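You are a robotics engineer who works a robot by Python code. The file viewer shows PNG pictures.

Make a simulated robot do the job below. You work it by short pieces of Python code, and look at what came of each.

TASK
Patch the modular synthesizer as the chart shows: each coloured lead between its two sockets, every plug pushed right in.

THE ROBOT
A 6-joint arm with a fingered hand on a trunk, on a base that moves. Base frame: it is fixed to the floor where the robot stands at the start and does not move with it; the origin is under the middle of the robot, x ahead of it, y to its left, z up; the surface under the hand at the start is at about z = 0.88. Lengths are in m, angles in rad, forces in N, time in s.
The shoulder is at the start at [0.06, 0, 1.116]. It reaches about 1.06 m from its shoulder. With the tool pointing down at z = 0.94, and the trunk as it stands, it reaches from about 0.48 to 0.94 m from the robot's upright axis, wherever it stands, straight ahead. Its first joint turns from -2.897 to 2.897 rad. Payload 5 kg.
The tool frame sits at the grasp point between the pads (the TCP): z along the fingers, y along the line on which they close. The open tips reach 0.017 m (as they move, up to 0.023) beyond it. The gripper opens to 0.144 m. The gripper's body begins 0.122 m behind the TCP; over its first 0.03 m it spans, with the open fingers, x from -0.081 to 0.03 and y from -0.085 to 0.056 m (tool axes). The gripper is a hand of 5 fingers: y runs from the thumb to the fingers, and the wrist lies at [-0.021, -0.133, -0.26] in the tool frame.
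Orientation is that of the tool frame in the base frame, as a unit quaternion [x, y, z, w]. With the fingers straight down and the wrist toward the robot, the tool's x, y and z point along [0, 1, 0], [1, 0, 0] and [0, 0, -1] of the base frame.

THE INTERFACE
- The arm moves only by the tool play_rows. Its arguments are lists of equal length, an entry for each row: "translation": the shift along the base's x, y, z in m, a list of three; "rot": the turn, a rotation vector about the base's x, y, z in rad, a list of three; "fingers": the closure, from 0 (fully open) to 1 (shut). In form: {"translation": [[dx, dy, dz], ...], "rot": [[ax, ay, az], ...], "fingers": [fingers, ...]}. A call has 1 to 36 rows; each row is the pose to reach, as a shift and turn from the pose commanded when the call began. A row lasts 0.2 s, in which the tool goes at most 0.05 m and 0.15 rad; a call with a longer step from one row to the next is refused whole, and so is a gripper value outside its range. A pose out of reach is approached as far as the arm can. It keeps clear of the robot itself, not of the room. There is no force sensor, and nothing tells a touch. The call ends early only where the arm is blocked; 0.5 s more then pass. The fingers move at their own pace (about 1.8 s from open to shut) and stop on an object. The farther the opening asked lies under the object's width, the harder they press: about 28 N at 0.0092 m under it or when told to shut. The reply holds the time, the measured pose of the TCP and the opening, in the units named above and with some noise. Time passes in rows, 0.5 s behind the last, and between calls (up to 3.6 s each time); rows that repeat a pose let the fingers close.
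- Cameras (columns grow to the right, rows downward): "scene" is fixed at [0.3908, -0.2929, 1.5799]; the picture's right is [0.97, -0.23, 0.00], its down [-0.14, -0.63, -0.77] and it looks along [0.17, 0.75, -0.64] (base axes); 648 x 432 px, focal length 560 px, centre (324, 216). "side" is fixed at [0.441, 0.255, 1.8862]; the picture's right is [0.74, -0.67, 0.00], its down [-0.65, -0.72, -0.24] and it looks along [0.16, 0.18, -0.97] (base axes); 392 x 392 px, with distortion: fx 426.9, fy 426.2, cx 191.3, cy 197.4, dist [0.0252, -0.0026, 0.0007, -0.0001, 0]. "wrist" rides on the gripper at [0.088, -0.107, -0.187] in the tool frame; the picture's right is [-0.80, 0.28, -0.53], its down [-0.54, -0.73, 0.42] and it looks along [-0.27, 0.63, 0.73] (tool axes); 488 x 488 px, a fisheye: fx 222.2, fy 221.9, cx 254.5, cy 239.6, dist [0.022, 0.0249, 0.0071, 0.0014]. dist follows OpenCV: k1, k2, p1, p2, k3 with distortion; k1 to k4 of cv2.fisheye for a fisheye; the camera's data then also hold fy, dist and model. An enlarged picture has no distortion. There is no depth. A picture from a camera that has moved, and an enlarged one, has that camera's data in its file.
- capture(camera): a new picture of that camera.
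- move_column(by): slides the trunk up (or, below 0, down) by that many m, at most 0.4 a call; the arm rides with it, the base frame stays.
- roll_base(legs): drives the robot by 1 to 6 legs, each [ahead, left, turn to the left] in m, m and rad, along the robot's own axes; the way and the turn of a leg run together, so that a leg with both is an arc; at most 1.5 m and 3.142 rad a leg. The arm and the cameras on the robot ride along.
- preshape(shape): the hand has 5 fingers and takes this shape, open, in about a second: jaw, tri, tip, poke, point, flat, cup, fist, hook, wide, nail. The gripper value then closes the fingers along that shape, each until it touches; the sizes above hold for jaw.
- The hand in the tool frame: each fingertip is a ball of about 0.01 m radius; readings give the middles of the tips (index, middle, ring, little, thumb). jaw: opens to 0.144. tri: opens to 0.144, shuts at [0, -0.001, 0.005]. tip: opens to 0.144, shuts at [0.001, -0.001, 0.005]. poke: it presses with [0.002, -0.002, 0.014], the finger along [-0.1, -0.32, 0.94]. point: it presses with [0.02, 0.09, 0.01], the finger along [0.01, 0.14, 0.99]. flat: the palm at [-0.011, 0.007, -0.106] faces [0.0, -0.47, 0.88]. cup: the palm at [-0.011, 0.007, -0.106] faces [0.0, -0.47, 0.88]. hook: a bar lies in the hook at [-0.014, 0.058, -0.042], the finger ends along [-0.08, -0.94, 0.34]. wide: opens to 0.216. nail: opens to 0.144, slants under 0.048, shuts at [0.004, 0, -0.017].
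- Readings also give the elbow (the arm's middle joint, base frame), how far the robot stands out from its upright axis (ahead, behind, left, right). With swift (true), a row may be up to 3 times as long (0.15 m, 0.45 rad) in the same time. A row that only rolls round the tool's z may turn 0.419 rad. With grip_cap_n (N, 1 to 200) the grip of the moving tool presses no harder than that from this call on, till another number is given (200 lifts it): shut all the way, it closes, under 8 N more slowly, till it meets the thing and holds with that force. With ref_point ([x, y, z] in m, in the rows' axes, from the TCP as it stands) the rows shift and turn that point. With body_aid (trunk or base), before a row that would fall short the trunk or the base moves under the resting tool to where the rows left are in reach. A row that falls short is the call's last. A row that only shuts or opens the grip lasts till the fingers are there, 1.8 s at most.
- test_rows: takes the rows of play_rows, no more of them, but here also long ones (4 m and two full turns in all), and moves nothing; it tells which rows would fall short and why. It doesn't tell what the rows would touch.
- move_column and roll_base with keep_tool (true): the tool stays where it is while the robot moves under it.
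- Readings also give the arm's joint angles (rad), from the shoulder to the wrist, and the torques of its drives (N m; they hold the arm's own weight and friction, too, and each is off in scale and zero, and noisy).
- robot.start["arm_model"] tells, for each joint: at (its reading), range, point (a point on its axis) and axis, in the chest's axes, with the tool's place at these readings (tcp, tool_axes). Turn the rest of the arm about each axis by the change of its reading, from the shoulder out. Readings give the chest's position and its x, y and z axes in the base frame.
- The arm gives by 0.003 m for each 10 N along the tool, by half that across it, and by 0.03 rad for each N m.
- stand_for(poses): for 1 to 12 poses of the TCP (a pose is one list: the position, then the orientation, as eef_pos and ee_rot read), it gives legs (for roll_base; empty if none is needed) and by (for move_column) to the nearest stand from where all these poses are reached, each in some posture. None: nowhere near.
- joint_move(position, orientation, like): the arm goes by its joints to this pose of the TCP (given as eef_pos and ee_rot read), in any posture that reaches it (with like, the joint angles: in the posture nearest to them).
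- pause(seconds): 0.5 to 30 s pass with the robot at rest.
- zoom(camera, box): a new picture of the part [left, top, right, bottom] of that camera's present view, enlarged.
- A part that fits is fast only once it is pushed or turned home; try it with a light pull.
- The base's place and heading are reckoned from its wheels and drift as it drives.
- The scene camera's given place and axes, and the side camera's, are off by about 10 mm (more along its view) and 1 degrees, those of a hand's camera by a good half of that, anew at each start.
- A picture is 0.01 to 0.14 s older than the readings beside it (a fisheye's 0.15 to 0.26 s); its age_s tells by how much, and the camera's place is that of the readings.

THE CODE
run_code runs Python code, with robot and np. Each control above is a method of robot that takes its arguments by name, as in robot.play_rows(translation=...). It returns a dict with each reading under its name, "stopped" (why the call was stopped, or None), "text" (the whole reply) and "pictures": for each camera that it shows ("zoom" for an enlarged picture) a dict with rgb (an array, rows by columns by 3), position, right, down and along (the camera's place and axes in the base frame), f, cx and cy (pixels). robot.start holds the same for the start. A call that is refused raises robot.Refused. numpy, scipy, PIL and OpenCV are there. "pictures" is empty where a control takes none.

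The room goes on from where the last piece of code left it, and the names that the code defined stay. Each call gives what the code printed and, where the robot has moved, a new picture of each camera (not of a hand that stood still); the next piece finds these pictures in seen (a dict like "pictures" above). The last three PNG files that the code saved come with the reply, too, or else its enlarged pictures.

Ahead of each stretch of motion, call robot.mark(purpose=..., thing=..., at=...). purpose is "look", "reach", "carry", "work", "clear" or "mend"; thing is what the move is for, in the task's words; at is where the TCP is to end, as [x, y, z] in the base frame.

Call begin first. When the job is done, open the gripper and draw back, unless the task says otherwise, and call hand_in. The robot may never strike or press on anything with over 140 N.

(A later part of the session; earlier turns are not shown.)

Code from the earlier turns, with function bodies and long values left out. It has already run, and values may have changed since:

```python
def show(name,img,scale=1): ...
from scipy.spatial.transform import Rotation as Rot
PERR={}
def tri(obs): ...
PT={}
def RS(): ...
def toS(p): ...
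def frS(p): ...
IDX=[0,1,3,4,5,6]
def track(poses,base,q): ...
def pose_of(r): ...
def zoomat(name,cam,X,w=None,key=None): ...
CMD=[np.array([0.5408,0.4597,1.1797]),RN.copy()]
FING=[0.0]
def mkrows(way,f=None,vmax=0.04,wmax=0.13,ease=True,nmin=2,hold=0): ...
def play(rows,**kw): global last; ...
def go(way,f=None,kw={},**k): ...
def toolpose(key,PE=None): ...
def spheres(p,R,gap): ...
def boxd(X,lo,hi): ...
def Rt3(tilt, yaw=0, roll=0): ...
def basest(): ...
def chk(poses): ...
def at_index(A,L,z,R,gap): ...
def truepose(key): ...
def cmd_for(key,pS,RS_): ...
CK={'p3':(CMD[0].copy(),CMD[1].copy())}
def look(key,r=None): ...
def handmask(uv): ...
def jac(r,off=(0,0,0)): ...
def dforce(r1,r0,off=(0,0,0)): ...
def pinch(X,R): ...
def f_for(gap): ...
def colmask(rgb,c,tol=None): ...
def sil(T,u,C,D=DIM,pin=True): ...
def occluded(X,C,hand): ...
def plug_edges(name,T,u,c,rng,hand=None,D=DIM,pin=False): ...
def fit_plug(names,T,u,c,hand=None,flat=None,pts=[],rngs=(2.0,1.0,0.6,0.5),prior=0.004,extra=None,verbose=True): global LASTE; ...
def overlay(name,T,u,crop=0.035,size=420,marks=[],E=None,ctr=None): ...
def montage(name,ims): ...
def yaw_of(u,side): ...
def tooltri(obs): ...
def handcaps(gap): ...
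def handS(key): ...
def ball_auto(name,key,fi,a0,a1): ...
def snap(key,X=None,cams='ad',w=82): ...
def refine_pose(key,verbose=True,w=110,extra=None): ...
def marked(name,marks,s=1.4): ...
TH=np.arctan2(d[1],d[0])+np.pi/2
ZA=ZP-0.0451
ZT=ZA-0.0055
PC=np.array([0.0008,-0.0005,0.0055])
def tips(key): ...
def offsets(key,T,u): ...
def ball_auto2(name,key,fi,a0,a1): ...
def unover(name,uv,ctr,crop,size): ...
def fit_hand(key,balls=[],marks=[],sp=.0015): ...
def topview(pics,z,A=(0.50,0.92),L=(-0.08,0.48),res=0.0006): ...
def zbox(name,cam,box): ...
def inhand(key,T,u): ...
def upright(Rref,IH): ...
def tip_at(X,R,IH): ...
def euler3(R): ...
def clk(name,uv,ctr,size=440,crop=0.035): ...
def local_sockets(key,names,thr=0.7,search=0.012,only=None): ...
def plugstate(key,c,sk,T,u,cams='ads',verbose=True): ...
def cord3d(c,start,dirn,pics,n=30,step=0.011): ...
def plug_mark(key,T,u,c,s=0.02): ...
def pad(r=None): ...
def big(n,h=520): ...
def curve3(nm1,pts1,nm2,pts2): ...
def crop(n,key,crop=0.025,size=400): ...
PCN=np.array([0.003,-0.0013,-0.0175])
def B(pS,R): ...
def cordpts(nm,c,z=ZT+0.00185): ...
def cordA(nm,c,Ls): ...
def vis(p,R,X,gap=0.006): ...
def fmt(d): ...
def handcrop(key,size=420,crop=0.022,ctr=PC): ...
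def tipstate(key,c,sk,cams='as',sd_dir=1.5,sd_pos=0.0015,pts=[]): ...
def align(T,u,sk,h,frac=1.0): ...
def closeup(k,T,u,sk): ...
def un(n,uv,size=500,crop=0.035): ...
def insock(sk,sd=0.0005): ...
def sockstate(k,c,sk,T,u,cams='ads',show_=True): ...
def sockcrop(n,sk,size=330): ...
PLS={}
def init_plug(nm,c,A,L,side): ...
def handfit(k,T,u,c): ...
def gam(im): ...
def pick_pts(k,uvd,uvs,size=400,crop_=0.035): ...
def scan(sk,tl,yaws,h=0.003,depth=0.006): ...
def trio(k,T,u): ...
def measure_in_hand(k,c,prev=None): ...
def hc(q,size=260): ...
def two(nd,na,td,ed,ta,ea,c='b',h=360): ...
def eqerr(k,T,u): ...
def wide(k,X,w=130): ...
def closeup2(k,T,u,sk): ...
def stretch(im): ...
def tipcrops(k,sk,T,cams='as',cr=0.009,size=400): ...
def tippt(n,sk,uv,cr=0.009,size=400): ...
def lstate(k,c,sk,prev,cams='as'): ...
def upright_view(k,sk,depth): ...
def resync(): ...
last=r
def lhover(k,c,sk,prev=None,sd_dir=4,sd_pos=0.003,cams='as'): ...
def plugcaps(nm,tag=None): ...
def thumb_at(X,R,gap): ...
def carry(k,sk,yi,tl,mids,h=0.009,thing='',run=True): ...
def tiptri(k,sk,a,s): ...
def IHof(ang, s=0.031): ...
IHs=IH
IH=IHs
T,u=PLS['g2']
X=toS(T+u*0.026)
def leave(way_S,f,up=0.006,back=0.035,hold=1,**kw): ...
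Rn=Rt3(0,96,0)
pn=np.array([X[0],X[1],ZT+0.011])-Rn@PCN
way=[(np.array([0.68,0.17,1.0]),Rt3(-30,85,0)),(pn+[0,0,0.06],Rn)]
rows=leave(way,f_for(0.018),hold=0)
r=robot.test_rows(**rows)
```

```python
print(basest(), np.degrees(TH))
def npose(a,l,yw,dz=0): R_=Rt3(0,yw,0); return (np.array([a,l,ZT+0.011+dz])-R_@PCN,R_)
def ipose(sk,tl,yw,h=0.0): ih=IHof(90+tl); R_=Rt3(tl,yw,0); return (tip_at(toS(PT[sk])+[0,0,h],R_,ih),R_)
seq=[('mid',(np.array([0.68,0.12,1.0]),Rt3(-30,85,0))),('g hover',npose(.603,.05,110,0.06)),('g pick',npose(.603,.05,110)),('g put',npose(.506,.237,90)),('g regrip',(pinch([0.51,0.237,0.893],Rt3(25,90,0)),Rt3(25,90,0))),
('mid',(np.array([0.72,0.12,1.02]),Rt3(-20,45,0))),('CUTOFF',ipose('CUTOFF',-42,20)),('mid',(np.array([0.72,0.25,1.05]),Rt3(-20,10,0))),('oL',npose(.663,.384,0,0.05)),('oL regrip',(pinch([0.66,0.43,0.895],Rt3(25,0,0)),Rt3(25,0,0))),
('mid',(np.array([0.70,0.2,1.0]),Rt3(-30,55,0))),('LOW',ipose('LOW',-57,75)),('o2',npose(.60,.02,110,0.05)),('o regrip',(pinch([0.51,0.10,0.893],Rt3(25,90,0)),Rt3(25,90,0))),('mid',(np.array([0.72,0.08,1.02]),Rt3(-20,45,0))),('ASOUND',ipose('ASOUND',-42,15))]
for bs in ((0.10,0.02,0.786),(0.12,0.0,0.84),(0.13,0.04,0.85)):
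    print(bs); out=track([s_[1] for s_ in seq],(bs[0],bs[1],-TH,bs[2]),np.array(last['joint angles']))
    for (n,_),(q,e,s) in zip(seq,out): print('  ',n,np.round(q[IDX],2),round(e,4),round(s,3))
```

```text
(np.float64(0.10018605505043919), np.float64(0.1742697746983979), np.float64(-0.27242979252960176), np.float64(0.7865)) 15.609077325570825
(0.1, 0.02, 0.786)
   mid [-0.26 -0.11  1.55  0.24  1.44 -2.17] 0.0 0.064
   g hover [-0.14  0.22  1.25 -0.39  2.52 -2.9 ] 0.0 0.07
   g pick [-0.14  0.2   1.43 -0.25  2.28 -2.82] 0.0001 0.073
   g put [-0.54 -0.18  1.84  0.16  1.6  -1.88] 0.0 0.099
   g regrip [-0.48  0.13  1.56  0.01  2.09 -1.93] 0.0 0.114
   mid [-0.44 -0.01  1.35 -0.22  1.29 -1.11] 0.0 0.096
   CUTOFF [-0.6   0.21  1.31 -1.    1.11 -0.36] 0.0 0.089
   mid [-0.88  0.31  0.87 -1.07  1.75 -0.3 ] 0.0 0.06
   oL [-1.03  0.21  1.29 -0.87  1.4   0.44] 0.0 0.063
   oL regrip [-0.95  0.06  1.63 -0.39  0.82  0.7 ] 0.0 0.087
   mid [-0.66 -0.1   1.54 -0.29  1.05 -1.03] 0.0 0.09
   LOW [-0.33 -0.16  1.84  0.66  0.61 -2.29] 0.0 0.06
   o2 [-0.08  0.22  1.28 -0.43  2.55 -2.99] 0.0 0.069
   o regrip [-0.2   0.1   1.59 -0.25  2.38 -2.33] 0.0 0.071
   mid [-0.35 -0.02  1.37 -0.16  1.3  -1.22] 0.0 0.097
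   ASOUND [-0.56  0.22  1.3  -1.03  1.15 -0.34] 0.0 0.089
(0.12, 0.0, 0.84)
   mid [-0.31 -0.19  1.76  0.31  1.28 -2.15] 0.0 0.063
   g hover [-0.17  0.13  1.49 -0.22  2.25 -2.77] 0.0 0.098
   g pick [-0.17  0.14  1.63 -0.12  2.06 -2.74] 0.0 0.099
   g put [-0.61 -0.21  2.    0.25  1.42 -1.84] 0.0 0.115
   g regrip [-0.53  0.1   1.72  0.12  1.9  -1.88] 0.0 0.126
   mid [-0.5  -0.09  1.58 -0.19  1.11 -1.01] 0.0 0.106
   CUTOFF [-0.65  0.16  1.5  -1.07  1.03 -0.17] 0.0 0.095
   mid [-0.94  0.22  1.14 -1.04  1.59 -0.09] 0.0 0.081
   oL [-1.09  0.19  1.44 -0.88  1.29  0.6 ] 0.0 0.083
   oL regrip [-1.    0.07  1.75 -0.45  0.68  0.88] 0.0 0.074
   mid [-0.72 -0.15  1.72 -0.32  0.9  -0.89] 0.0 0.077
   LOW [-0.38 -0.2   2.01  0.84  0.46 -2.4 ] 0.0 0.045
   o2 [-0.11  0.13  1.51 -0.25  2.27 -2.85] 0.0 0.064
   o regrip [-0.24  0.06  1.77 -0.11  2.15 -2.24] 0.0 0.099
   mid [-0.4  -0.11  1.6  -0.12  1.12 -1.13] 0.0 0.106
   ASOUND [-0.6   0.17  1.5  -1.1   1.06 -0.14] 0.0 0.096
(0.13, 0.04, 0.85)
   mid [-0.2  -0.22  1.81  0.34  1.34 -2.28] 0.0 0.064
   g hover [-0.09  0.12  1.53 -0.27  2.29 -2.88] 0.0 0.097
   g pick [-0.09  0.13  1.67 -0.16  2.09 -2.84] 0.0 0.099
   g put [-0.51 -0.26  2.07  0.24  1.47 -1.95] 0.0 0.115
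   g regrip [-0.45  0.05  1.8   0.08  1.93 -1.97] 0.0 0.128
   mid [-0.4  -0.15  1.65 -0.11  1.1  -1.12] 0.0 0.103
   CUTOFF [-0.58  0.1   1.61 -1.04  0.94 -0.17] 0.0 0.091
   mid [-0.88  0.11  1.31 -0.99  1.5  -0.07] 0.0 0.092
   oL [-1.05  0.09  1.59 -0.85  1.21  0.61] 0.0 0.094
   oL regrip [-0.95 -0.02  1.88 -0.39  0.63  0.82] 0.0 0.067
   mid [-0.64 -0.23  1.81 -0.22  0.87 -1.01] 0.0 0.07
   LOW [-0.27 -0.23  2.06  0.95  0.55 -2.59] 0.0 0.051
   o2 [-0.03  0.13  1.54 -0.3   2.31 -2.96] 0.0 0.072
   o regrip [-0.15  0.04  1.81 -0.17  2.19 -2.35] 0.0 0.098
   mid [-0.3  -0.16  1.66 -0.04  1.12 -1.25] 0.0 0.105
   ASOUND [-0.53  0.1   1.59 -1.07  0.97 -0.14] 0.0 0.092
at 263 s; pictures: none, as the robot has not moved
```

```python
def roll(dA,dL):
    global last
    b0=np.array(last['robot x, y, heading']); d=frS([dA,dL,0]); c,s=np.cos(b0[2]),np.sin(b0[2])
    r=robot.roll_base(legs=[[float(c*d[0]+s*d[1]),float(-s*d[0]+c*d[1]),0.0]]); last=r; b1=np.array(r['robot x, y, heading'])
    Rz=Rot.from_euler('z',b1[2]-b0[2]).as_matrix(); CMD[0]=np.r_[b1[:2],0]+Rz@(CMD[0]-np.r_[b0[:2],0]); CMD[1]=Rz@CMD[1]
    p,R=pose_of(r); print('t',r['clock'],r['stopped'],'base',b1,'S',toS(p),'err mm',np.round(1000*toS(p-CMD[0]),1)); return r
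way=[(np.array([0.655,0.222,0.985]),Rt3(-25,86,0))]
rows=leave(way,f_for(0.018),hold=0); chk(way)
robot.mark(purpose='clear',thing='green lead at SINE',at=[float(x) for x in frS(way[0][0])])
play(rows,grip_cap_n=5)
robot.mark(purpose='reach',thing='green lead, second plug',at=[float(x) for x in frS([0.606,0.052,0.885])])
roll(0,-0.165)
zoomat('chk','scene',PT['SINE']); show('m2',sockcrop('chk','SINE'))
```

```text
[0.655 0.222 0.985] [-0.12 -0.11  1.56  0.2   1.64 -2.32] err 0.0 sv 0.066
t 265.7 S [0.6535 0.2205 0.9859] err mm [-1.5 -1.5  0.9] rot err [ 0.007 -0.003 -0.006] open 0.0166 tips [0.0011, 0.0173, 0.0065] [-0.0004, -0.0194, 0.0038]
t 267.2 None base [0.0931 0.0339 0.002 ] S [0.6531 0.0561 0.9848] err mm [-2.9 -5.1 -0.2]
at 267 s; pictures: scene, wrist, side, m2.png
```

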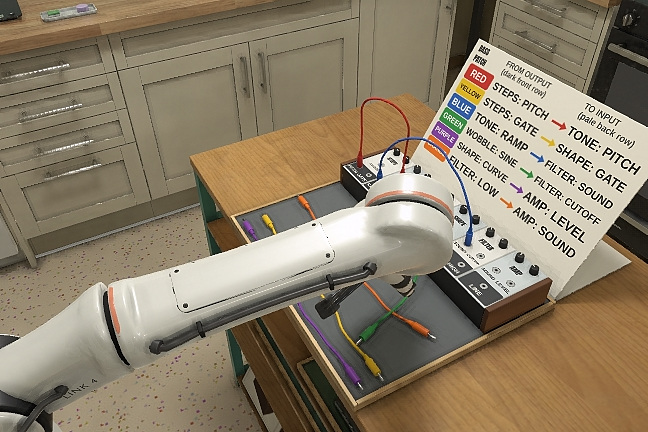

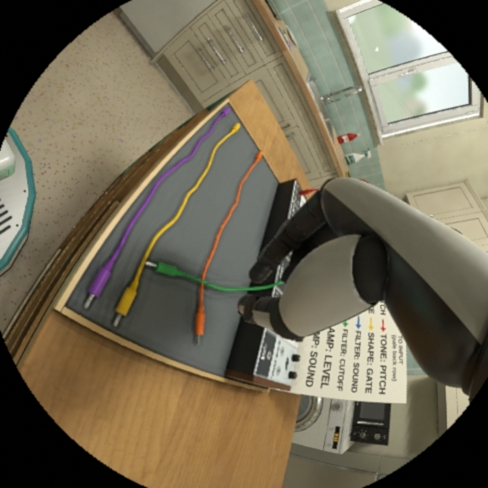

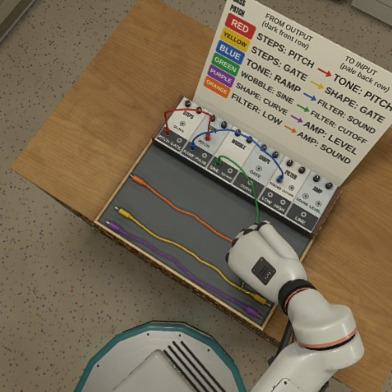

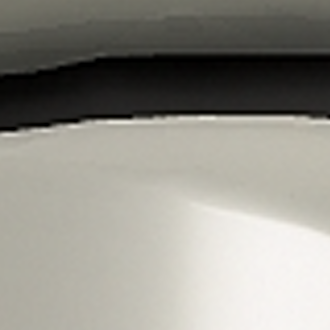

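```python
zoomat('g2s','scene',T+u*0.026); T,u=fit_plug(['g2s'],T,u,'g',flat=ZA,rngs=(3,2,1,0.6,0.5),prior=0.002); PLS['g2']=(T,u); yw=yaw_of(u,'L'); X=toS(T+u*0.027); print(X,yw)
last=robot.preshape(shape='nail'); FING[0]=0; print(last['clock'],np.round(1000*toS(pose_of(last)[0]-CMD[0]),1))
pn,Rn=npose(X[0],X[1],yw,0.020); fo=f_for(0.0185)
way=[(pn+[0.012,0,0.05],Rt3(-6,yw-6,0)),(pn+[0,0,0.02],Rn),(pn,Rn)]; chk(way)
rows=mkrows([B(w_[0]+[0.002,0.002,-0.0005],w_[1]) for w_ in way],f=fo,nmin=9,hold=1); play(rows)
k='p111'; look(k); refine_pose(k); Xb=T+u*0.026
zoomat(k+'a','wrist',Xb,w=110,key=k); zoomat(k+'s','scene',Xb); zoomat(k+'d','side',Xb,w=66); trio(k,T,u); print([toS(x) for x in tips(k)])
```

```text
fit {'g2s': 52} med 0.06 mm; tip [0.5787 0.0412 0.897 ] u [ 0.9319  0.3579 -0.0593] sd mm [0.08 0.18 0.24 0.16 0.18]
[0.6039 0.0508 0.8954] 111.0123348414764
268.1 [-2.9 -6.6  1.5]
[0.618 0.053 0.954] [-0.13  0.15  1.3  -0.19  2.3  -2.73] err 0.0 sv 0.087
[0.606 0.053 0.924] [-0.17  0.21  1.3  -0.33  2.43 -2.86] err 0.0 sv 0.079
[0.606 0.053 0.904] [-0.17  0.21  1.36 -0.28  2.35 -2.83] err 0.0 sv 0.08
t 270.7 S [0.6068 0.048  0.9049] err mm [-1.4 -7.1  1.2] rot err [ 0.002  0.002 -0.015] open 0.0197 tips [0.0036, 0.0189, -0.0162] [0.0033, -0.0218, -0.0184]
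p111 4 sockets; perr [ 2.3  0.1  0.   1.6 -0.2 -3.3] rms px 0.07
[array([0.5989, 0.0654, 0.92  ]), array([0.6131, 0.0272, 0.9221])]
at 271 s; pictures: scene, wrist, side, m.png
```

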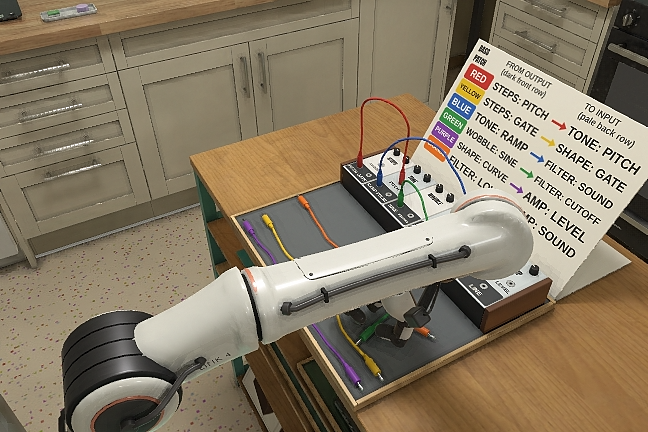

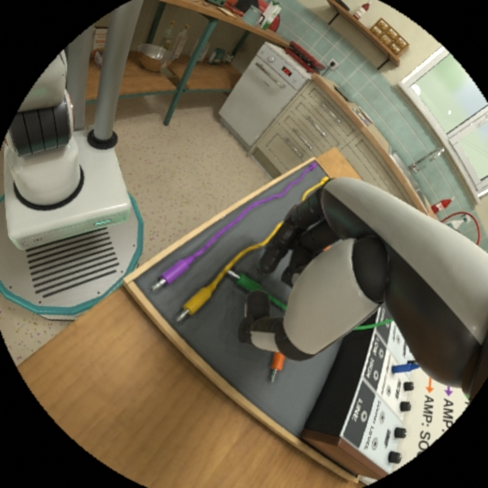

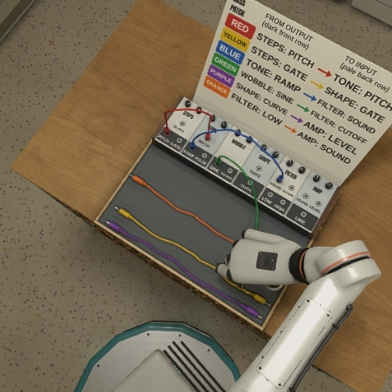

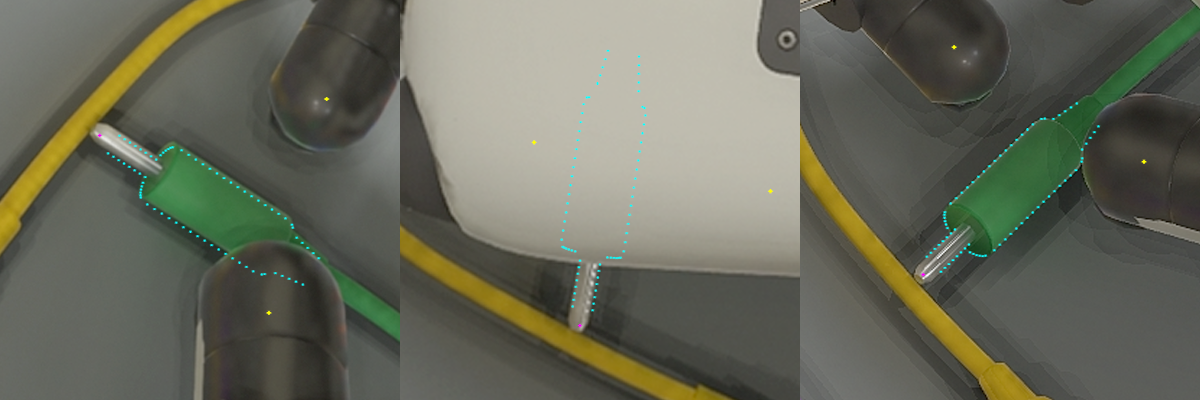

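```python
resync(); CK[k]=(CMD[0].copy(),CMD[1].copy())
T,u=frS([0.5785,0.0413,0.8963]),frS([0.940,0.341,0.]); u/=np.linalg.norm(u); yw=yaw_of(u,'L')
mk_=plug_mark(k,T,u,'g'); fit_hand(k,[(k+'s',0,-30,120),(k+'s',4,130,250)],[mk_]); print([toS(x) for x in tips(k)])
X=toS(T+u*0.027); pn,Rn=npose(X[0],X[1],yw,-0.0003); r0=last
go([cmd_for(k,pn+[0,0,0.009],Rn),cmd_for(k,pn,Rn)],nmin=5); print(dforce(last,r0,PCN))
PERR['p112']=PERR[k].copy(); k='p112'; look(k); Xb=T+u*0.026
zoomat(k+'a','wrist',Xb,w=110,key=k); zoomat(k+'s','scene',Xb); zoomat(k+'d','side',Xb,w=66)
mk_=plug_mark(k,T,u,'g'); fit_hand(k,[(k+'s',0,-30,120),(k+'s',4,130,250)],[mk_]); print([toS(x) for x in tips(k)]); trio(k,T,u)
```

```text
p111 hand perr [ 3.1  0.4 -0.4  1.3 -0.5 -2.1] res [ 0.7 -0.2 -0.1  0.5  0.4  0.6]
[array([0.5996, 0.0654, 0.9196]), array([0.6138, 0.0273, 0.9216])]
t 272.0 S [0.6013 0.0537 0.8863] err mm [-3.4  0.3  2.2] rot err [0.004 0.003 0.001] open 0.0192 tips [0.0043, 0.0207, -0.0156] [0.0033, -0.0217, -0.0177]
(array([-1.6191, -0.4814,  4.3926]), array([-0.6144, -0.4872, -0.046 , -0.0438, -0.0956,  0.0852]))
p112 hand perr [ 3.2  0.7  0.4  0.5 -1.7 -1.3] res [-1.4 -0.1  1.3  1.4 -0.3  0.4]
[array([0.5945, 0.0722, 0.8998]), array([0.6101, 0.0327, 0.9018])]
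at 272 s; pictures: scene, wrist, side, m.png
```

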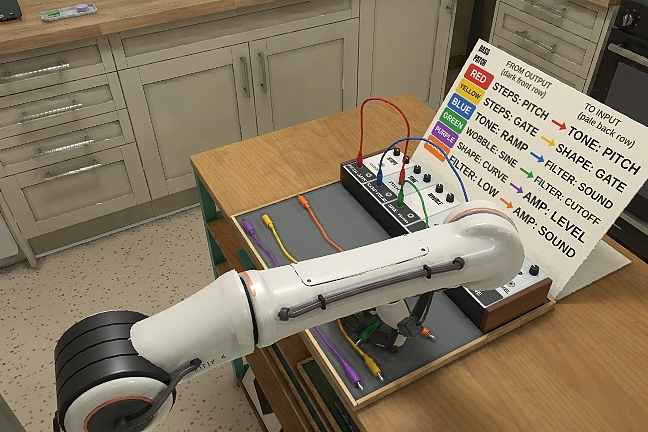

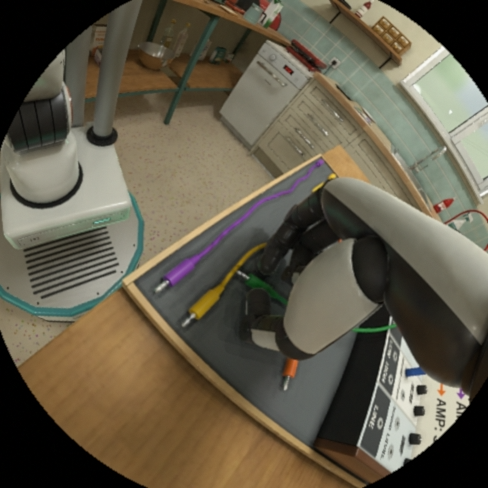

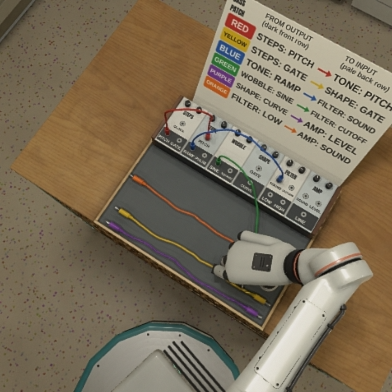

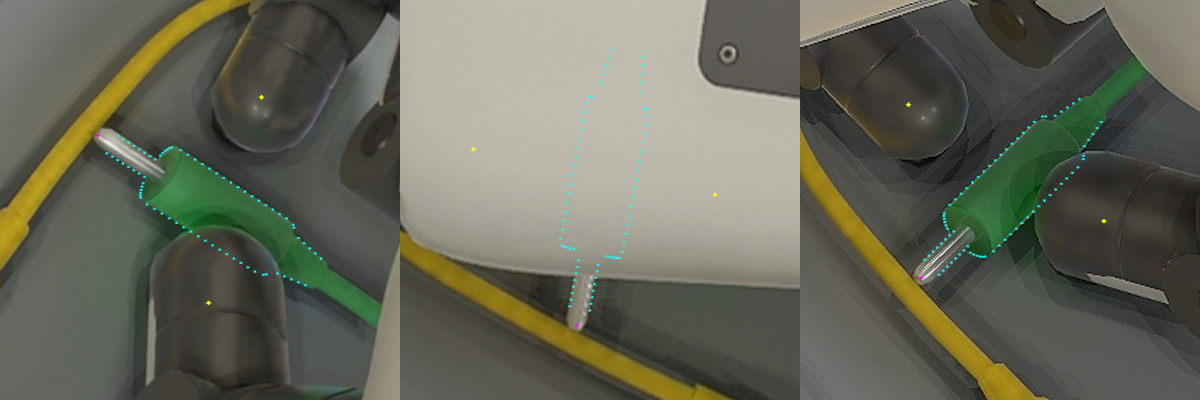

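```python
play(dict(translation=[[0,0,0.0005]],rot=[[0,0,0]],fingers=[1.0]),grip_cap_n=5); print('pad',pad())
robot.mark(purpose='carry',thing='green lead, second plug onto the front rim for a square grip',at=[float(x) for x in frS([0.506,0.237,0.888])])
play(dict(translation=[[0,0,0.008],[0,0,0.016]],rot=[[0,0,0]]*2,fingers=[1.0]*2)); print('pad',pad())
PERR['p113']=PERR[k].copy(); k='p113'; look(k); T=T+[0,0,0.014]; Xb=T+u*0.026
zoomat(k+'a','wrist',Xb,w=110,key=k); zoomat(k+'s','scene',Xb); zoomat(k+'d','side',Xb,w=66)
T,u=fit_plug([k+'s',k+'a',k+'d'],T,u,'g',rngs=(4,3,2,1,0.6,0.5),prior=0.005); eqerr(k,T,u); trio(k,T,u); IH=inhand(k,T,u); print(IH)
```

```text
t 272.7 S [0.6017 0.0555 0.8855] err mm [-3.   2.2  0.9] rot err [0.004 0.003 0.001] open 0.0104 tips [0.0047, 0.0136, -0.0164] [0.0029, -0.0184, -0.0186]
pad 0.032
t 273.8 S [0.6013 0.0526 0.9002] err mm [-3.4 -0.7 -0.4] rot err [0.002 0.001 0.003] open 0.0023 tips [0.0055, 0.0104, -0.0145] [0.0026, -0.0159, -0.0183]
pad 0.0263
fit {'p113s': 39, 'p113a': 40, 'p113d': 0} med 0.29 mm; tip [0.5778 0.0384 0.9005] u [0.8802 0.303  0.3653] sd mm [0.17 0.5  0.67 1.23 1.53]
s 0.0303 outward 4.3 mm, toward index -1.8 mm, skew -9.8
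(array([ 0.0306, -0.0045, -0.0004]), array([-0.9308, -0.0172, -0.3651]))
at 274 s; pictures: scene, wrist, side, m.png
```

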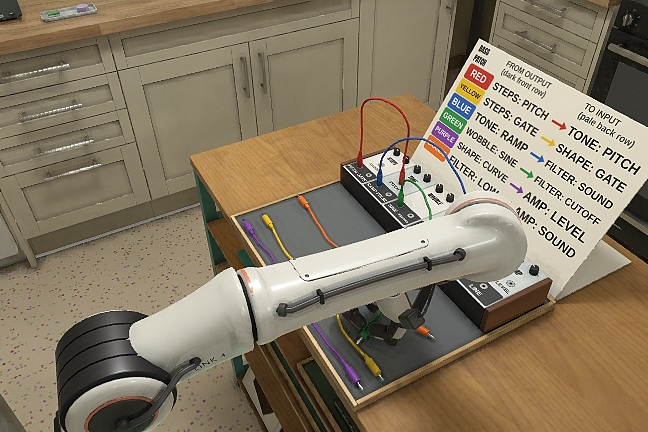

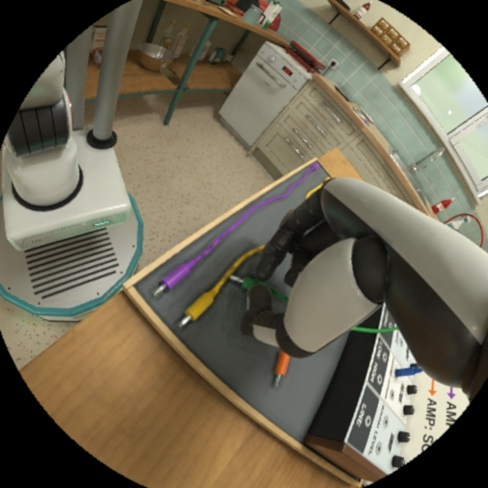

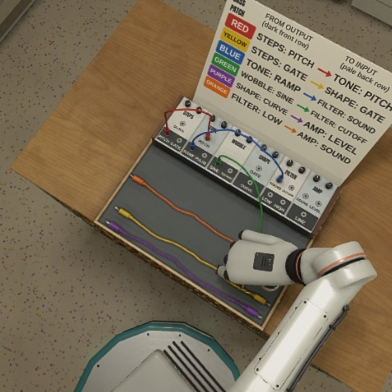

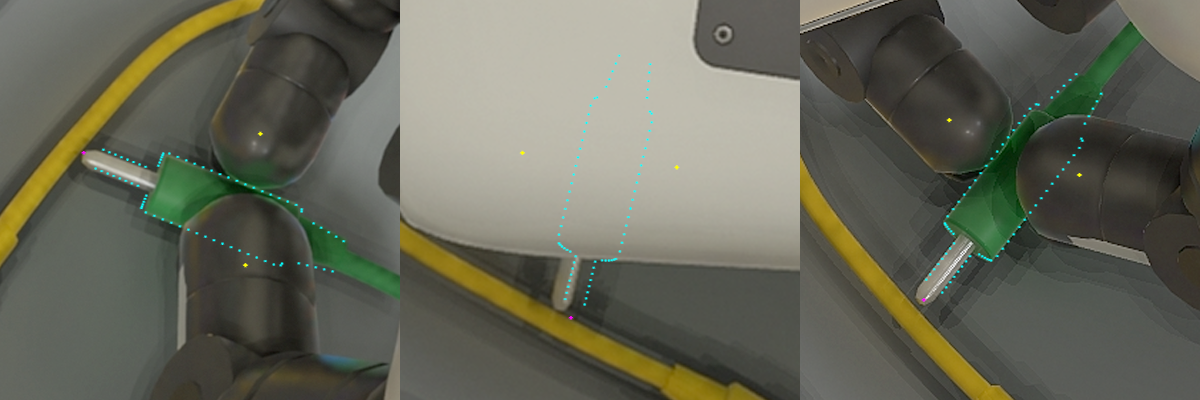

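```python
def uo(n,uv,T,u,cr=0.035,size=400): return (n,unover(n,np.array(uv,float),T+u*0.022,cr,size))
Xt=tri([uo(k+'d',(163,303),T,u),uo(k+'s',(123,298),T,u),uo(k+'a',(88,158),T,u)]); Xe=tri([uo(k+'s',(292,82),T,u),uo(k+'a',(345,255),T,u)]); print(toS(Xt),toS(Xe),np.linalg.norm(Xe-Xt))
uu=(Xe-Xt)/np.linalg.norm(Xe-Xt)
T,u=fit_plug([k+'s',k+'a',k+'d'],Xt,uu,'g',rngs=(1.5,1,0.6,0.5),prior=0.002); eqerr(k,T,u); trio(k,T,u); IH=inhand(k,T,u); print(IH,yaw_of(u,'L'))
```

```text
[0.5794 0.0406 0.8972] [0.6188 0.0502 0.9227] 0.047950927292981865
fit {'p113s': 41, 'p113a': 33, 'p113d': 0} med 0.08 mm; tip [0.5809 0.0438 0.8928] u [0.7533 0.0944 0.6509] sd mm [0.07 0.24 0.3  0.45 0.24]
s 0.0313 outward 2.7 mm, toward index -2.8 mm, skew -19.8
(array([ 0.0257, -0.0005,  0.0073]), array([-0.7399, -0.1682, -0.6514])) 97.13965699556076
at 274 s; pictures: m.png
```

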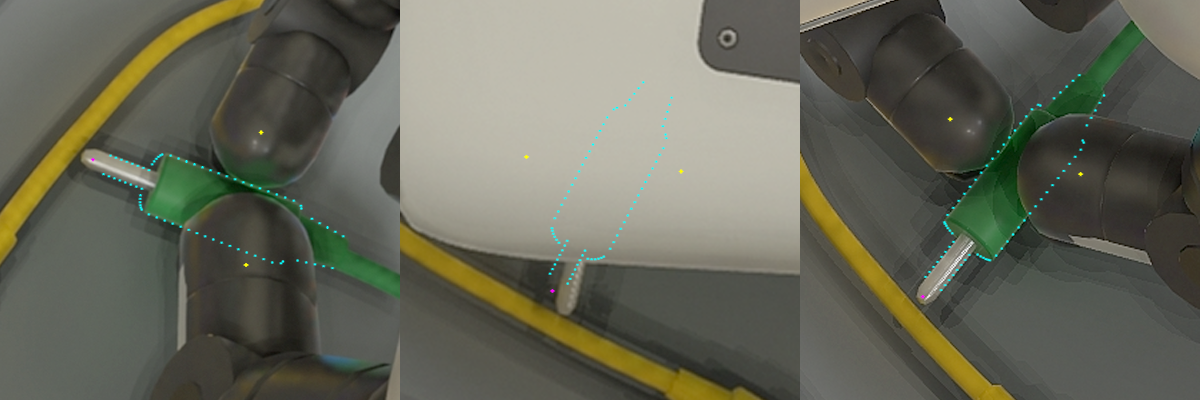

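```python
od=uo(k+'d',(166,305),T,u); os_=uo(k+'s',(124,297),T,u); Xt=tri([od,os_]); print(toS(Xt))
m=np.mean(tips(k),axis=0)-[0,0,0.0045]; print(toS(m),np.linalg.norm(m-Xt)); uu=(m-Xt)/np.linalg.norm(m-Xt)
T,u=fit_plug([k+'s'],Xt-uu*0.001,uu,'g',rngs=(1.5,1,0.6,0.5),prior=0.002,pts=[(od[0],od[1],0.001)],extra=lambda a,b:np.cross(m-a,b)/0.0007); eqerr(k,T,u); trio(k,T,u); IH=inhand(k,T,u); print(IH,yaw_of(u,'L'))
```

```text
[0.5796 0.041  0.897 ]
[0.6022 0.0492 0.911 ] 0.027855914363297343
fit {'p113s': 41} med 0.06 mm; tip [0.5788 0.0407 0.8973] u [0.8885 0.2928 0.3533] sd mm [0.12 0.32 0.42 0.4  0.37]
s 0.0297 outward 8.2 mm, toward index -0.0 mm, skew -10.4
(array([ 0.0288, -0.0027,  0.0029]), array([-0.9351, -0.0297, -0.3531])) 108.24031558404607
at 274 s; pictures: m.png
```

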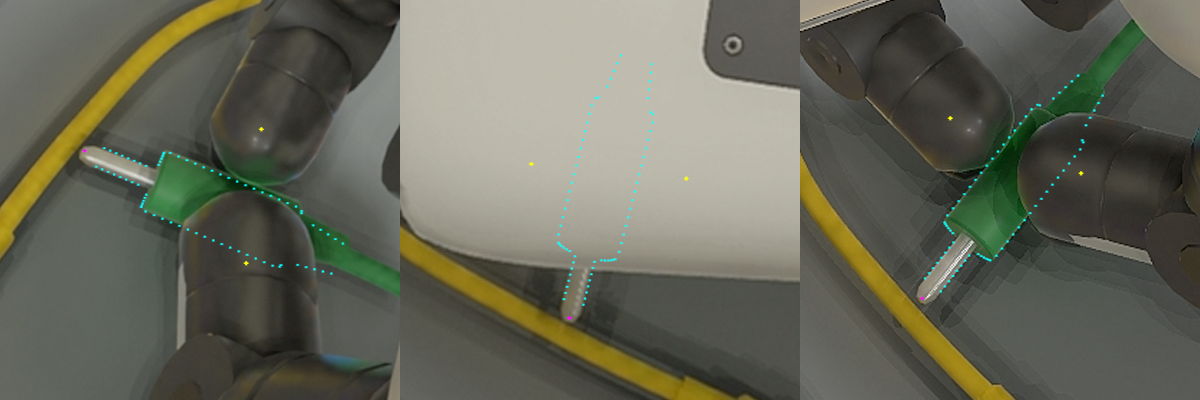

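```python
p,R=toolpose(k); pS=toS(p); Rn=Rt3(0,91.5,0); us=Rn@IH[1]; print(us)
Xs=np.array([0.524,0.232,0.8985]); Tt=Xs-us*0.0435; pt_=tip_at(Tt,Rn,IH); print(Tt,pt_)
way=[(pS+[-0.003,0.006,0.011],RS().T@R),(np.array([0.535,0.175,pS[2]+0.013]),Rt3(0,96,0)),(pt_+[0.002,-0.004,0.022],Rn),(pt_,Rn)]; chk(way)
go([cmd_for(k,*w_) for w_ in way],vmax=0.028,hold=1); print('pad',pad())
PERR['p114']=PERR[k].copy(); k='p114'; look(k); refine_pose(k); p,R=toolpose(k); T,u=p+R@IH[0],R@IH[1]; Xb=T+u*0.026
zoomat(k+'a','wrist',Xb,w=110,key=k); zoomat(k+'s','scene',Xb); zoomat(k+'d','side',Xb,w=66); trio(k,T,u); print(toS(T))
```

```text
[ 0.9356 -0.0052  0.3531]
[0.4833 0.2322 0.8831] [0.5121 0.2356 0.886 ]
[0.602 0.059 0.911] [-0.17  0.19  1.37 -0.27  2.35 -2.8 ] err 0.0 sv 0.087
[0.535 0.175 0.913] [-0.4  -0.09  1.68  0.05  1.87 -2.16] err 0.0 sv 0.092
[0.514 0.232 0.908] [-0.54 -0.15  1.75  0.13  1.68 -1.9 ] err 0.0001 sv 0.121
[0.512 0.236 0.886] [-0.56 -0.15  1.81  0.16  1.61 -1.89] err 0.0 sv 0.125
t 276.4 S [0.5072 0.2367 0.887 ] err mm [-4.7  0.7  0.5] rot err [-0.006 -0.    -0.003] open 0.0023 tips [0.0044, 0.0091, -0.0151] [0.0026, -0.0159, -0.0183]
pad 0.025
no sockets
[0.4822 0.2316 0.8843]
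at 276 s; pictures: scene, wrist, side, m.png
```

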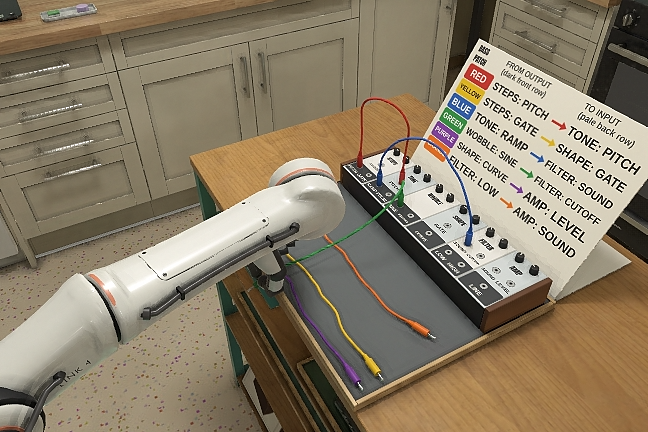

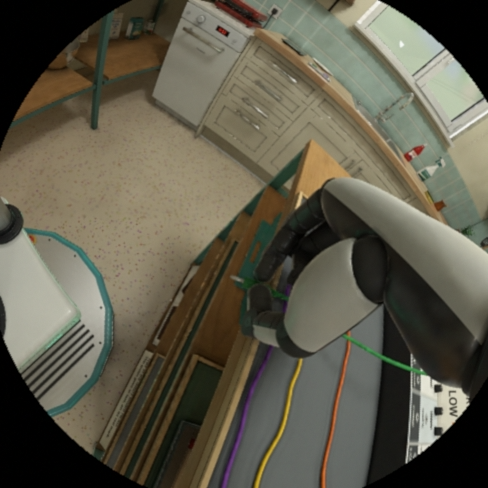

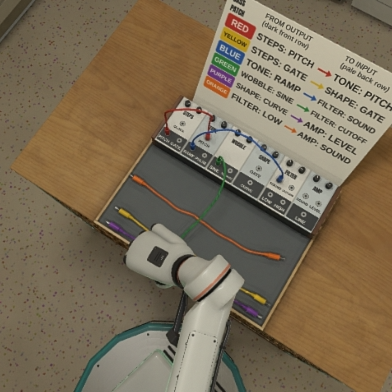

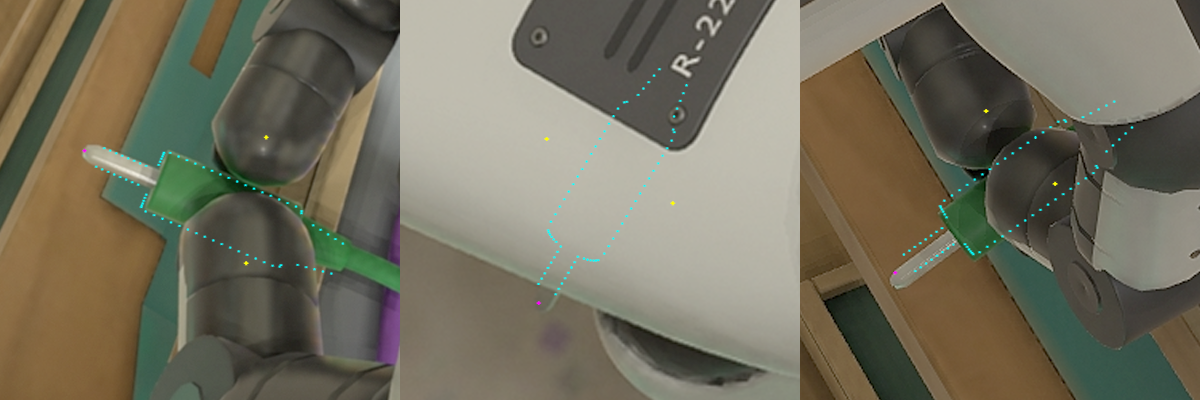

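```python
p1=robot.zoom(camera='scene',box=[240,160,432,288])['pictures']['zoom']['rgb']
zoomat('t1','wrist',T+u*0.045,w=82,key=k)
rim=[(frS([a,l,0.894]),(255,0,0)) for a in (0.524,0.530) for l in np.arange(0.2,0.27,0.004)]
montage('m',[p1,gam(overlay('t1',T,u,ctr=T+u*0.045,crop=0.03,size=432,marks=rim))])
```

```text
at 276 s; pictures: m.png
```

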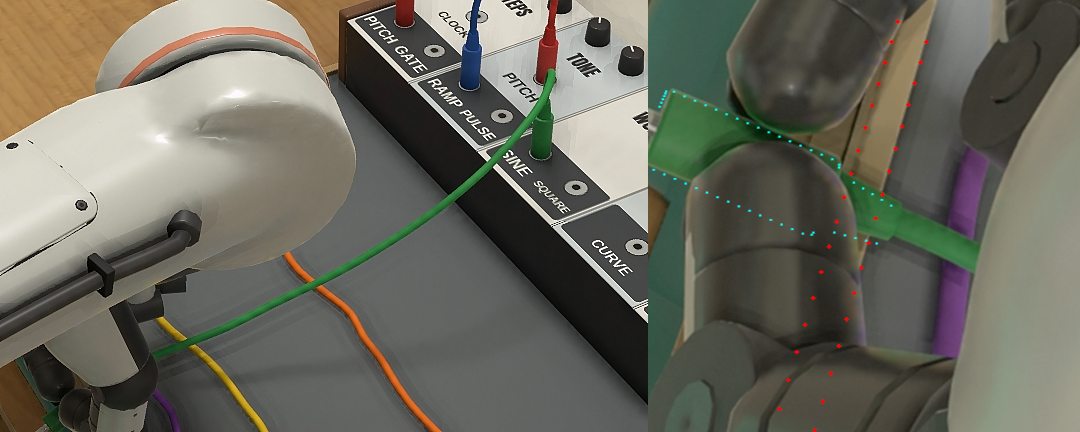

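```python
fo=f_for(0.021)
play(dict(translation=[[0,0,-0.001],[0,0,0.0],[0,0,0.008],[0,0,0.025],frS([0.0,0,0.042]).tolist()],rot=[[0,0,0]]*5,fingers=[f_for(0.016),fo,fo,f_for(0.03),f_for(0.04)]))
k='p115'; PERR[k]=PERR['p114'].copy(); look(k); Xb=T+u*0.03
zoomat(k+'a','wrist',Xb,w=110,key=k); zoomat(k+'s','scene',Xb); zoomat(k+'d','side',Xb,w=66); trio(k,T,u)
```

```text
t 277.9 S [0.5093 0.2357 0.9281] err mm [-2.6 -0.3 -0.4] rot err [-0.004 -0.001 -0.001] open 0.0351 tips [0.0024, 0.0281, -0.0162] [0.0023, -0.0319, -0.0166]
at 278 s; pictures: scene, wrist, side, m.png
```

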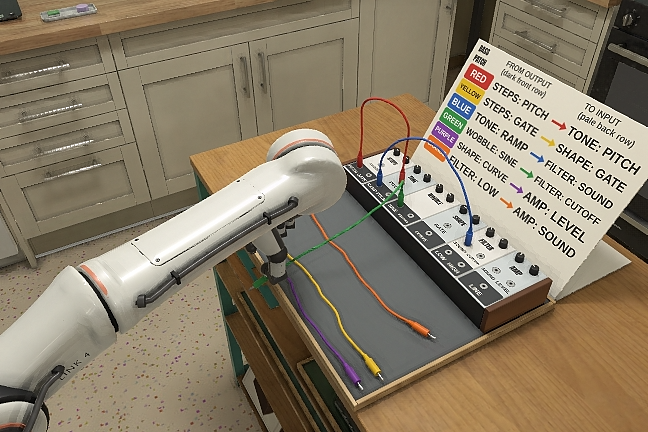

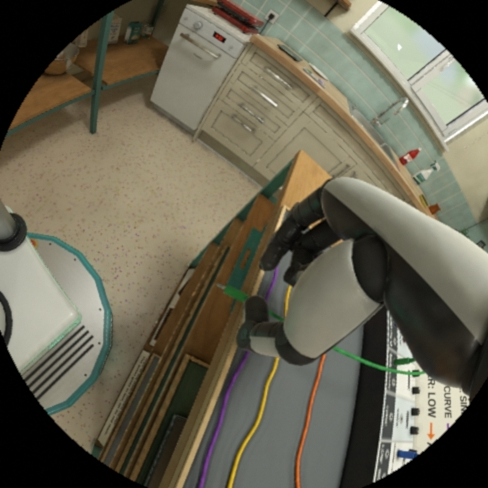

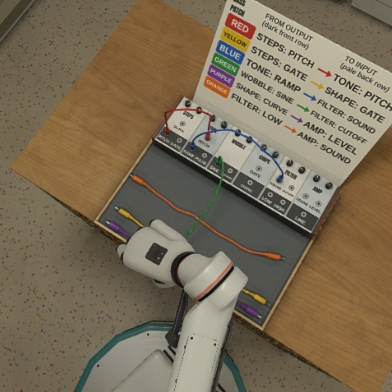

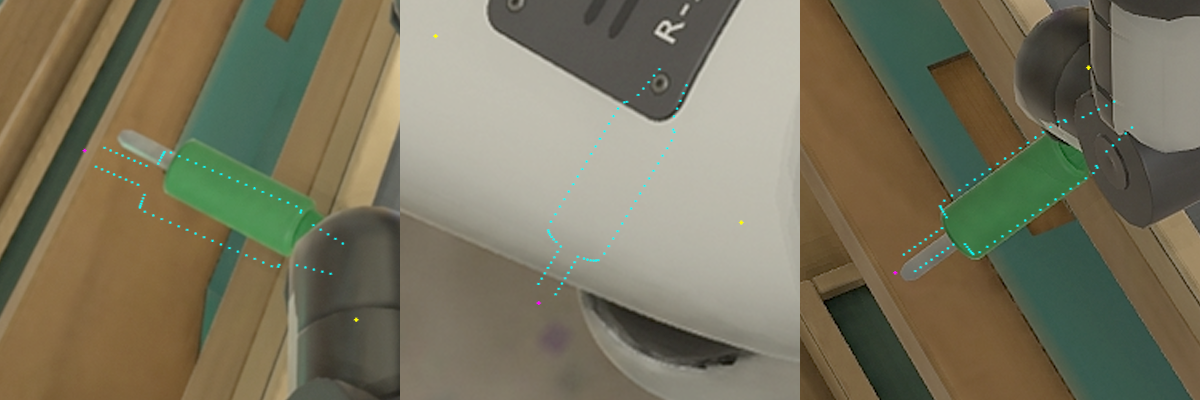

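```python
Xt=tri([uo(k+'a',(121,135),T,u),uo(k+'s',(104,275),T,u)]); Xe=tri([uo(k+'a',(303,232),T,u),uo(k+'s',(272,152),T,u)]); print(toS(Xt),toS(Xe),np.linalg.norm(Xe-Xt))
T,u=fit_plug([k+'s',k+'a'],Xt,Xe-Xt,'g',hand=None,rngs=(2,1,0.6,0.5),prior=0.003); print(yaw_of(u,'L'),np.degrees(np.arcsin(u[2])),toS(T+u*0.039)); trio(k,T,u)
```

```text
[0.4895 0.2454 0.8679] [0.5194 0.2338 0.8961] 0.042667943777405945
fit {'p115s': 39, 'p115a': 25} med 0.05 mm; tip [0.4886 0.2455 0.867 ] u [ 0.7857 -0.1962  0.5867] sd mm [0.06 0.11 0.15 0.44 0.08]
75.97988870945329 35.923407860841316 [0.5192 0.2378 0.8899]
at 278 s; pictures: m.png
```

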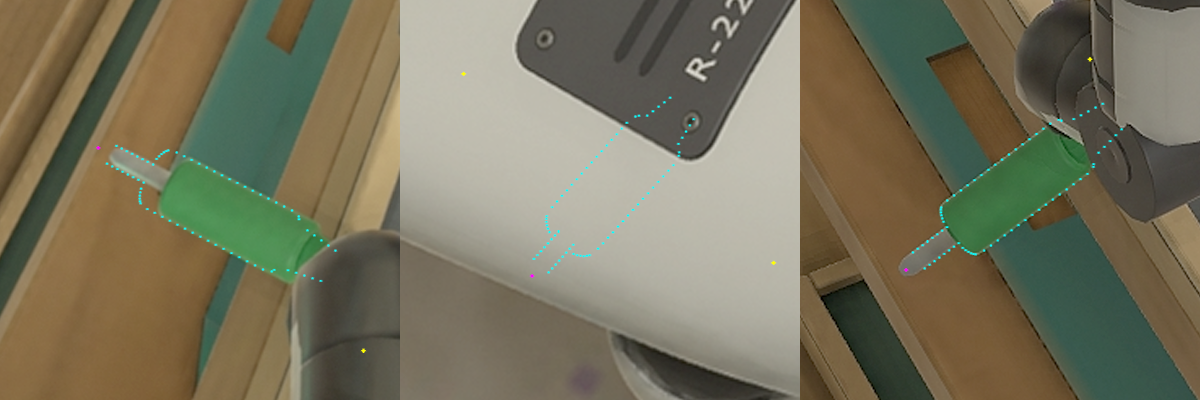

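```python
robot.mark(purpose='reach',thing='green lead, second plug (plugging grip)',at=[float(x) for x in frS([0.512,0.235,0.893])])
last=robot.preshape(shape='tip'); FING[0]=0
Rg=Rt3(18,86,0); ph=pinch([0.511,0.234,0.912],Rg); fo=f_for(0.019); chk([(ph,Rg)])
go([cmd_for(k,ph+[0,0,0.012],Rt3(12,88,0)),cmd_for(k,ph,Rg)],f=fo,nmin=7,hold=1)
k='p116'; PERR[k]=PERR['p115'].copy(); look(k); refine_pose(k); Xb=T+u*0.03
zoomat(k+'a','wrist',Xb,w=110,key=k); zoomat(k+'s','scene',Xb); zoomat(k+'d','side',Xb,w=66); trio(k,T,u)
```

```text
[0.513 0.234 0.917] [-0.5   0.03  1.59  0.07  1.95 -1.81] err 0.0001 sv 0.118
t 281.0 S [0.5094 0.2349 0.9154] err mm [-2.9  0.4 -0.4] rot err [0.003 0.006 0.005] open 0.0243 tips [0.0018, 0.0143, 0.005] [0.0001, -0.0232, 0.003]
no sockets
at 281 s; pictures: scene, wrist, side, m.png
```

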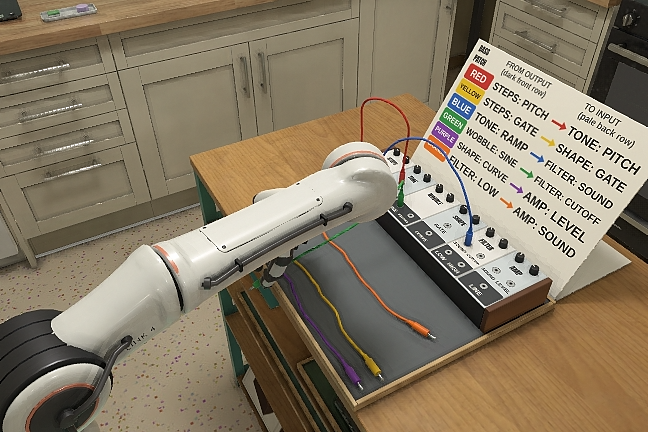

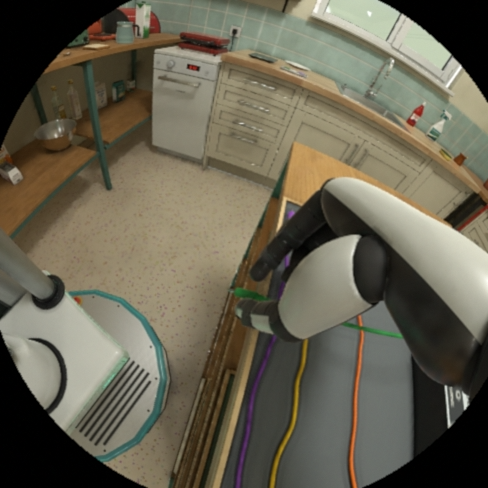

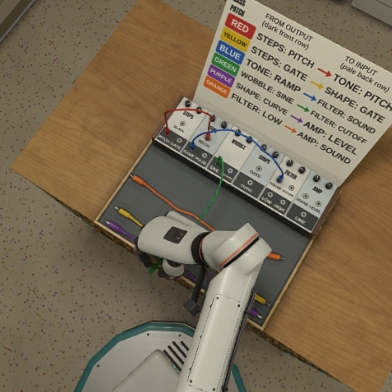

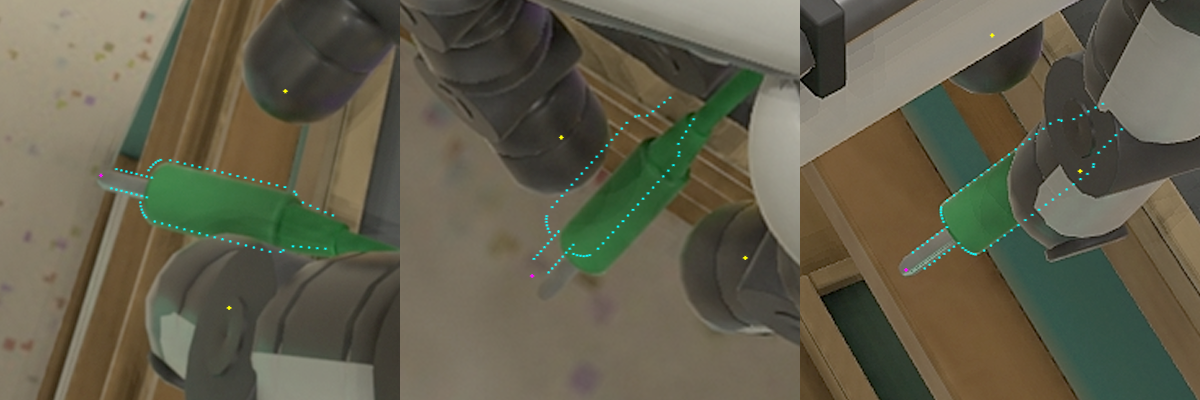

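```python
Xt=tri([uo(k+'d',(143,295),T,u),uo(k+'s',(104,273),T,u)]); print(toS(Xt))
T,u=fit_plug([k+'s',k+'d'],Xt,u,'g',hand=handS(k),rngs=(2,1,0.6,0.5),prior=0.003); yw=yaw_of(u,'L'); pit=np.degrees(np.arcsin(u[2])); print(yw,pit,toS(T+u*0.039))
mk_=plug_mark(k,T,u,'g'); fit_hand(k,[(k+'d',4,110,220)],[mk_]); print([toS(x) for x in tips(k)]); trio(k,T,u)
for s_ in (0.026,0.028,0.03):
    Rg=Rt3(50-pit,yw,0); pg=pinch(toS(T+u*s_),Rg); Xs,rs,Ns=spheres(pg,Rg,0.019); d=boxd(Xs,(0.524,0,0.87),(0.53,0.4,0.894))-rs; d2=boxd(Xs,(0.52,0,0.8),(0.9,0.4,0.879))-rs; print(s_,d.min().round(4),Ns[d.argmin()],d2.min().round(4))
```

```text
[0.4869 0.2416 0.8709]
fit {'p116s': 25, 'p116d': 53} med 0.1 mm; tip [0.4873 0.2414 0.8718] u [ 0.7837 -0.2049  0.5864] sd mm [0.07 0.05 0.14 0.26 0.19]
75.35019789703095 35.90014156033345 [0.5178 0.2335 0.8946]
p116 hand perr [ 2.  -0.3 -0.4 -0.6 -1.6 -0.7] res [0.  0.2 0.1 0.2]
[array([0.5092, 0.248 , 0.9107]), array([0.509 , 0.2104, 0.9118])]
0.026 -0.002 i1 0.0024
0.028 -0.0028 i1 0.0024
0.03 -0.0036 i1 0.0026
at 281 s; pictures: m.png
```

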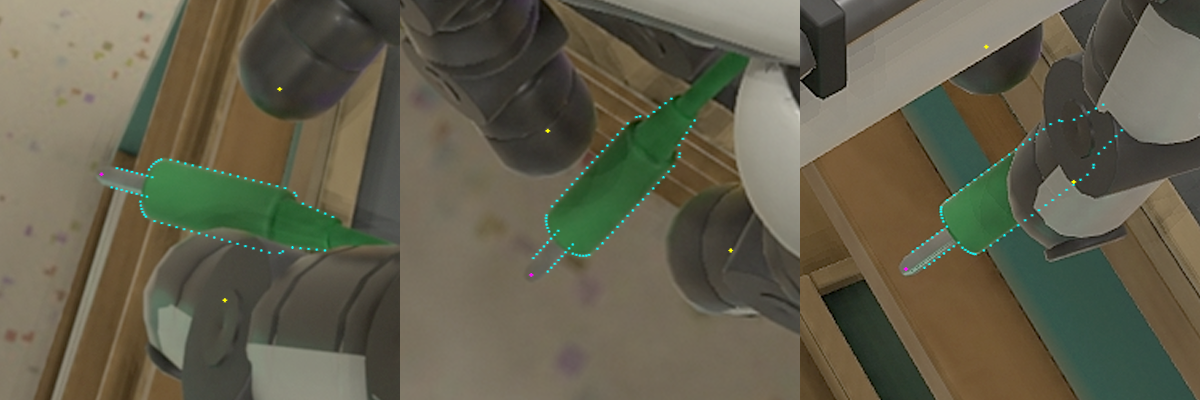

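```python
for yh in (82,86,90):
  for tl in (8,14):
    for s_ in (0.028,0.031):
        Rg=Rt3(tl,yh,0); pg=pinch(toS(T+u*s_),Rg); Xs,rs,Ns=spheres(pg,Rg,0.017); d=boxd(Xs,(0.524,0,0.87),(0.53,0.4,0.894))-rs; print(yh,tl,s_,d.min().round(4),Ns[d.argmin()],np.round(-Rg.T@toS(u),2))
for ro in (-4,-8):
        Rg=Rt3(12,82,ro); pg=pinch(toS(T+u*0.03),Rg); Xs,rs,Ns=spheres(pg,Rg,0.017); d=boxd(Xs,(0.524,0,0.87),(0.53,0.4,0.894))-rs; print(ro,d.min().round(4),Ns[d.argmin()],np.round(-Rg.T@toS(u),2))
for ro in (4,8):
        Rg=Rt3(12,82,ro); pg=pinch(toS(T+u*0.03),Rg); Xs,rs,Ns=spheres(pg,Rg,0.017); d=boxd(Xs,(0.524,0,0.87),(0.53,0.4,0.894))-rs; print(ro,d.min().round(4),Ns[d.argmin()],np.round(-Rg.T@toS(u),2))
```

```text
82 8 0.028 0.0011 i1 [0.72 0.09 0.69]
82 8 0.031 -0.0006 i1 [0.72 0.09 0.69]
82 14 0.028 0.0001 i1 [0.64 0.09 0.76]
82 14 0.031 -0.0013 i1 [0.64 0.09 0.76]
86 8 0.028 0.0028 i1 [0.71 0.15 0.69]
86 8 0.031 0.001 i1 [0.71 0.15 0.69]
86 14 0.028 0.0018 i1 [0.63 0.15 0.76]
86 14 0.031 0.0003 i1 [0.63 0.15 0.76]
90 8 0.028 0.0015 t1 [0.69 0.2  0.69]
90 8 0.031 -0.0003 t1 [0.69 0.2  0.69]
90 14 0.028 0.0004 t1 [0.62 0.2  0.76]
90 14 0.031 -0.0011 t1 [0.62 0.2  0.76]
-4 0.0001 i1 [0.66 0.05 0.75]
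-8 0.0007 i1 [0.66 0.01 0.75]
4 -0.0014 i1 [0.67 0.13 0.73]
8 -0.0024 i1 [0.67 0.17 0.72]
at 281 s; pictures: none, as the robot has not moved
```

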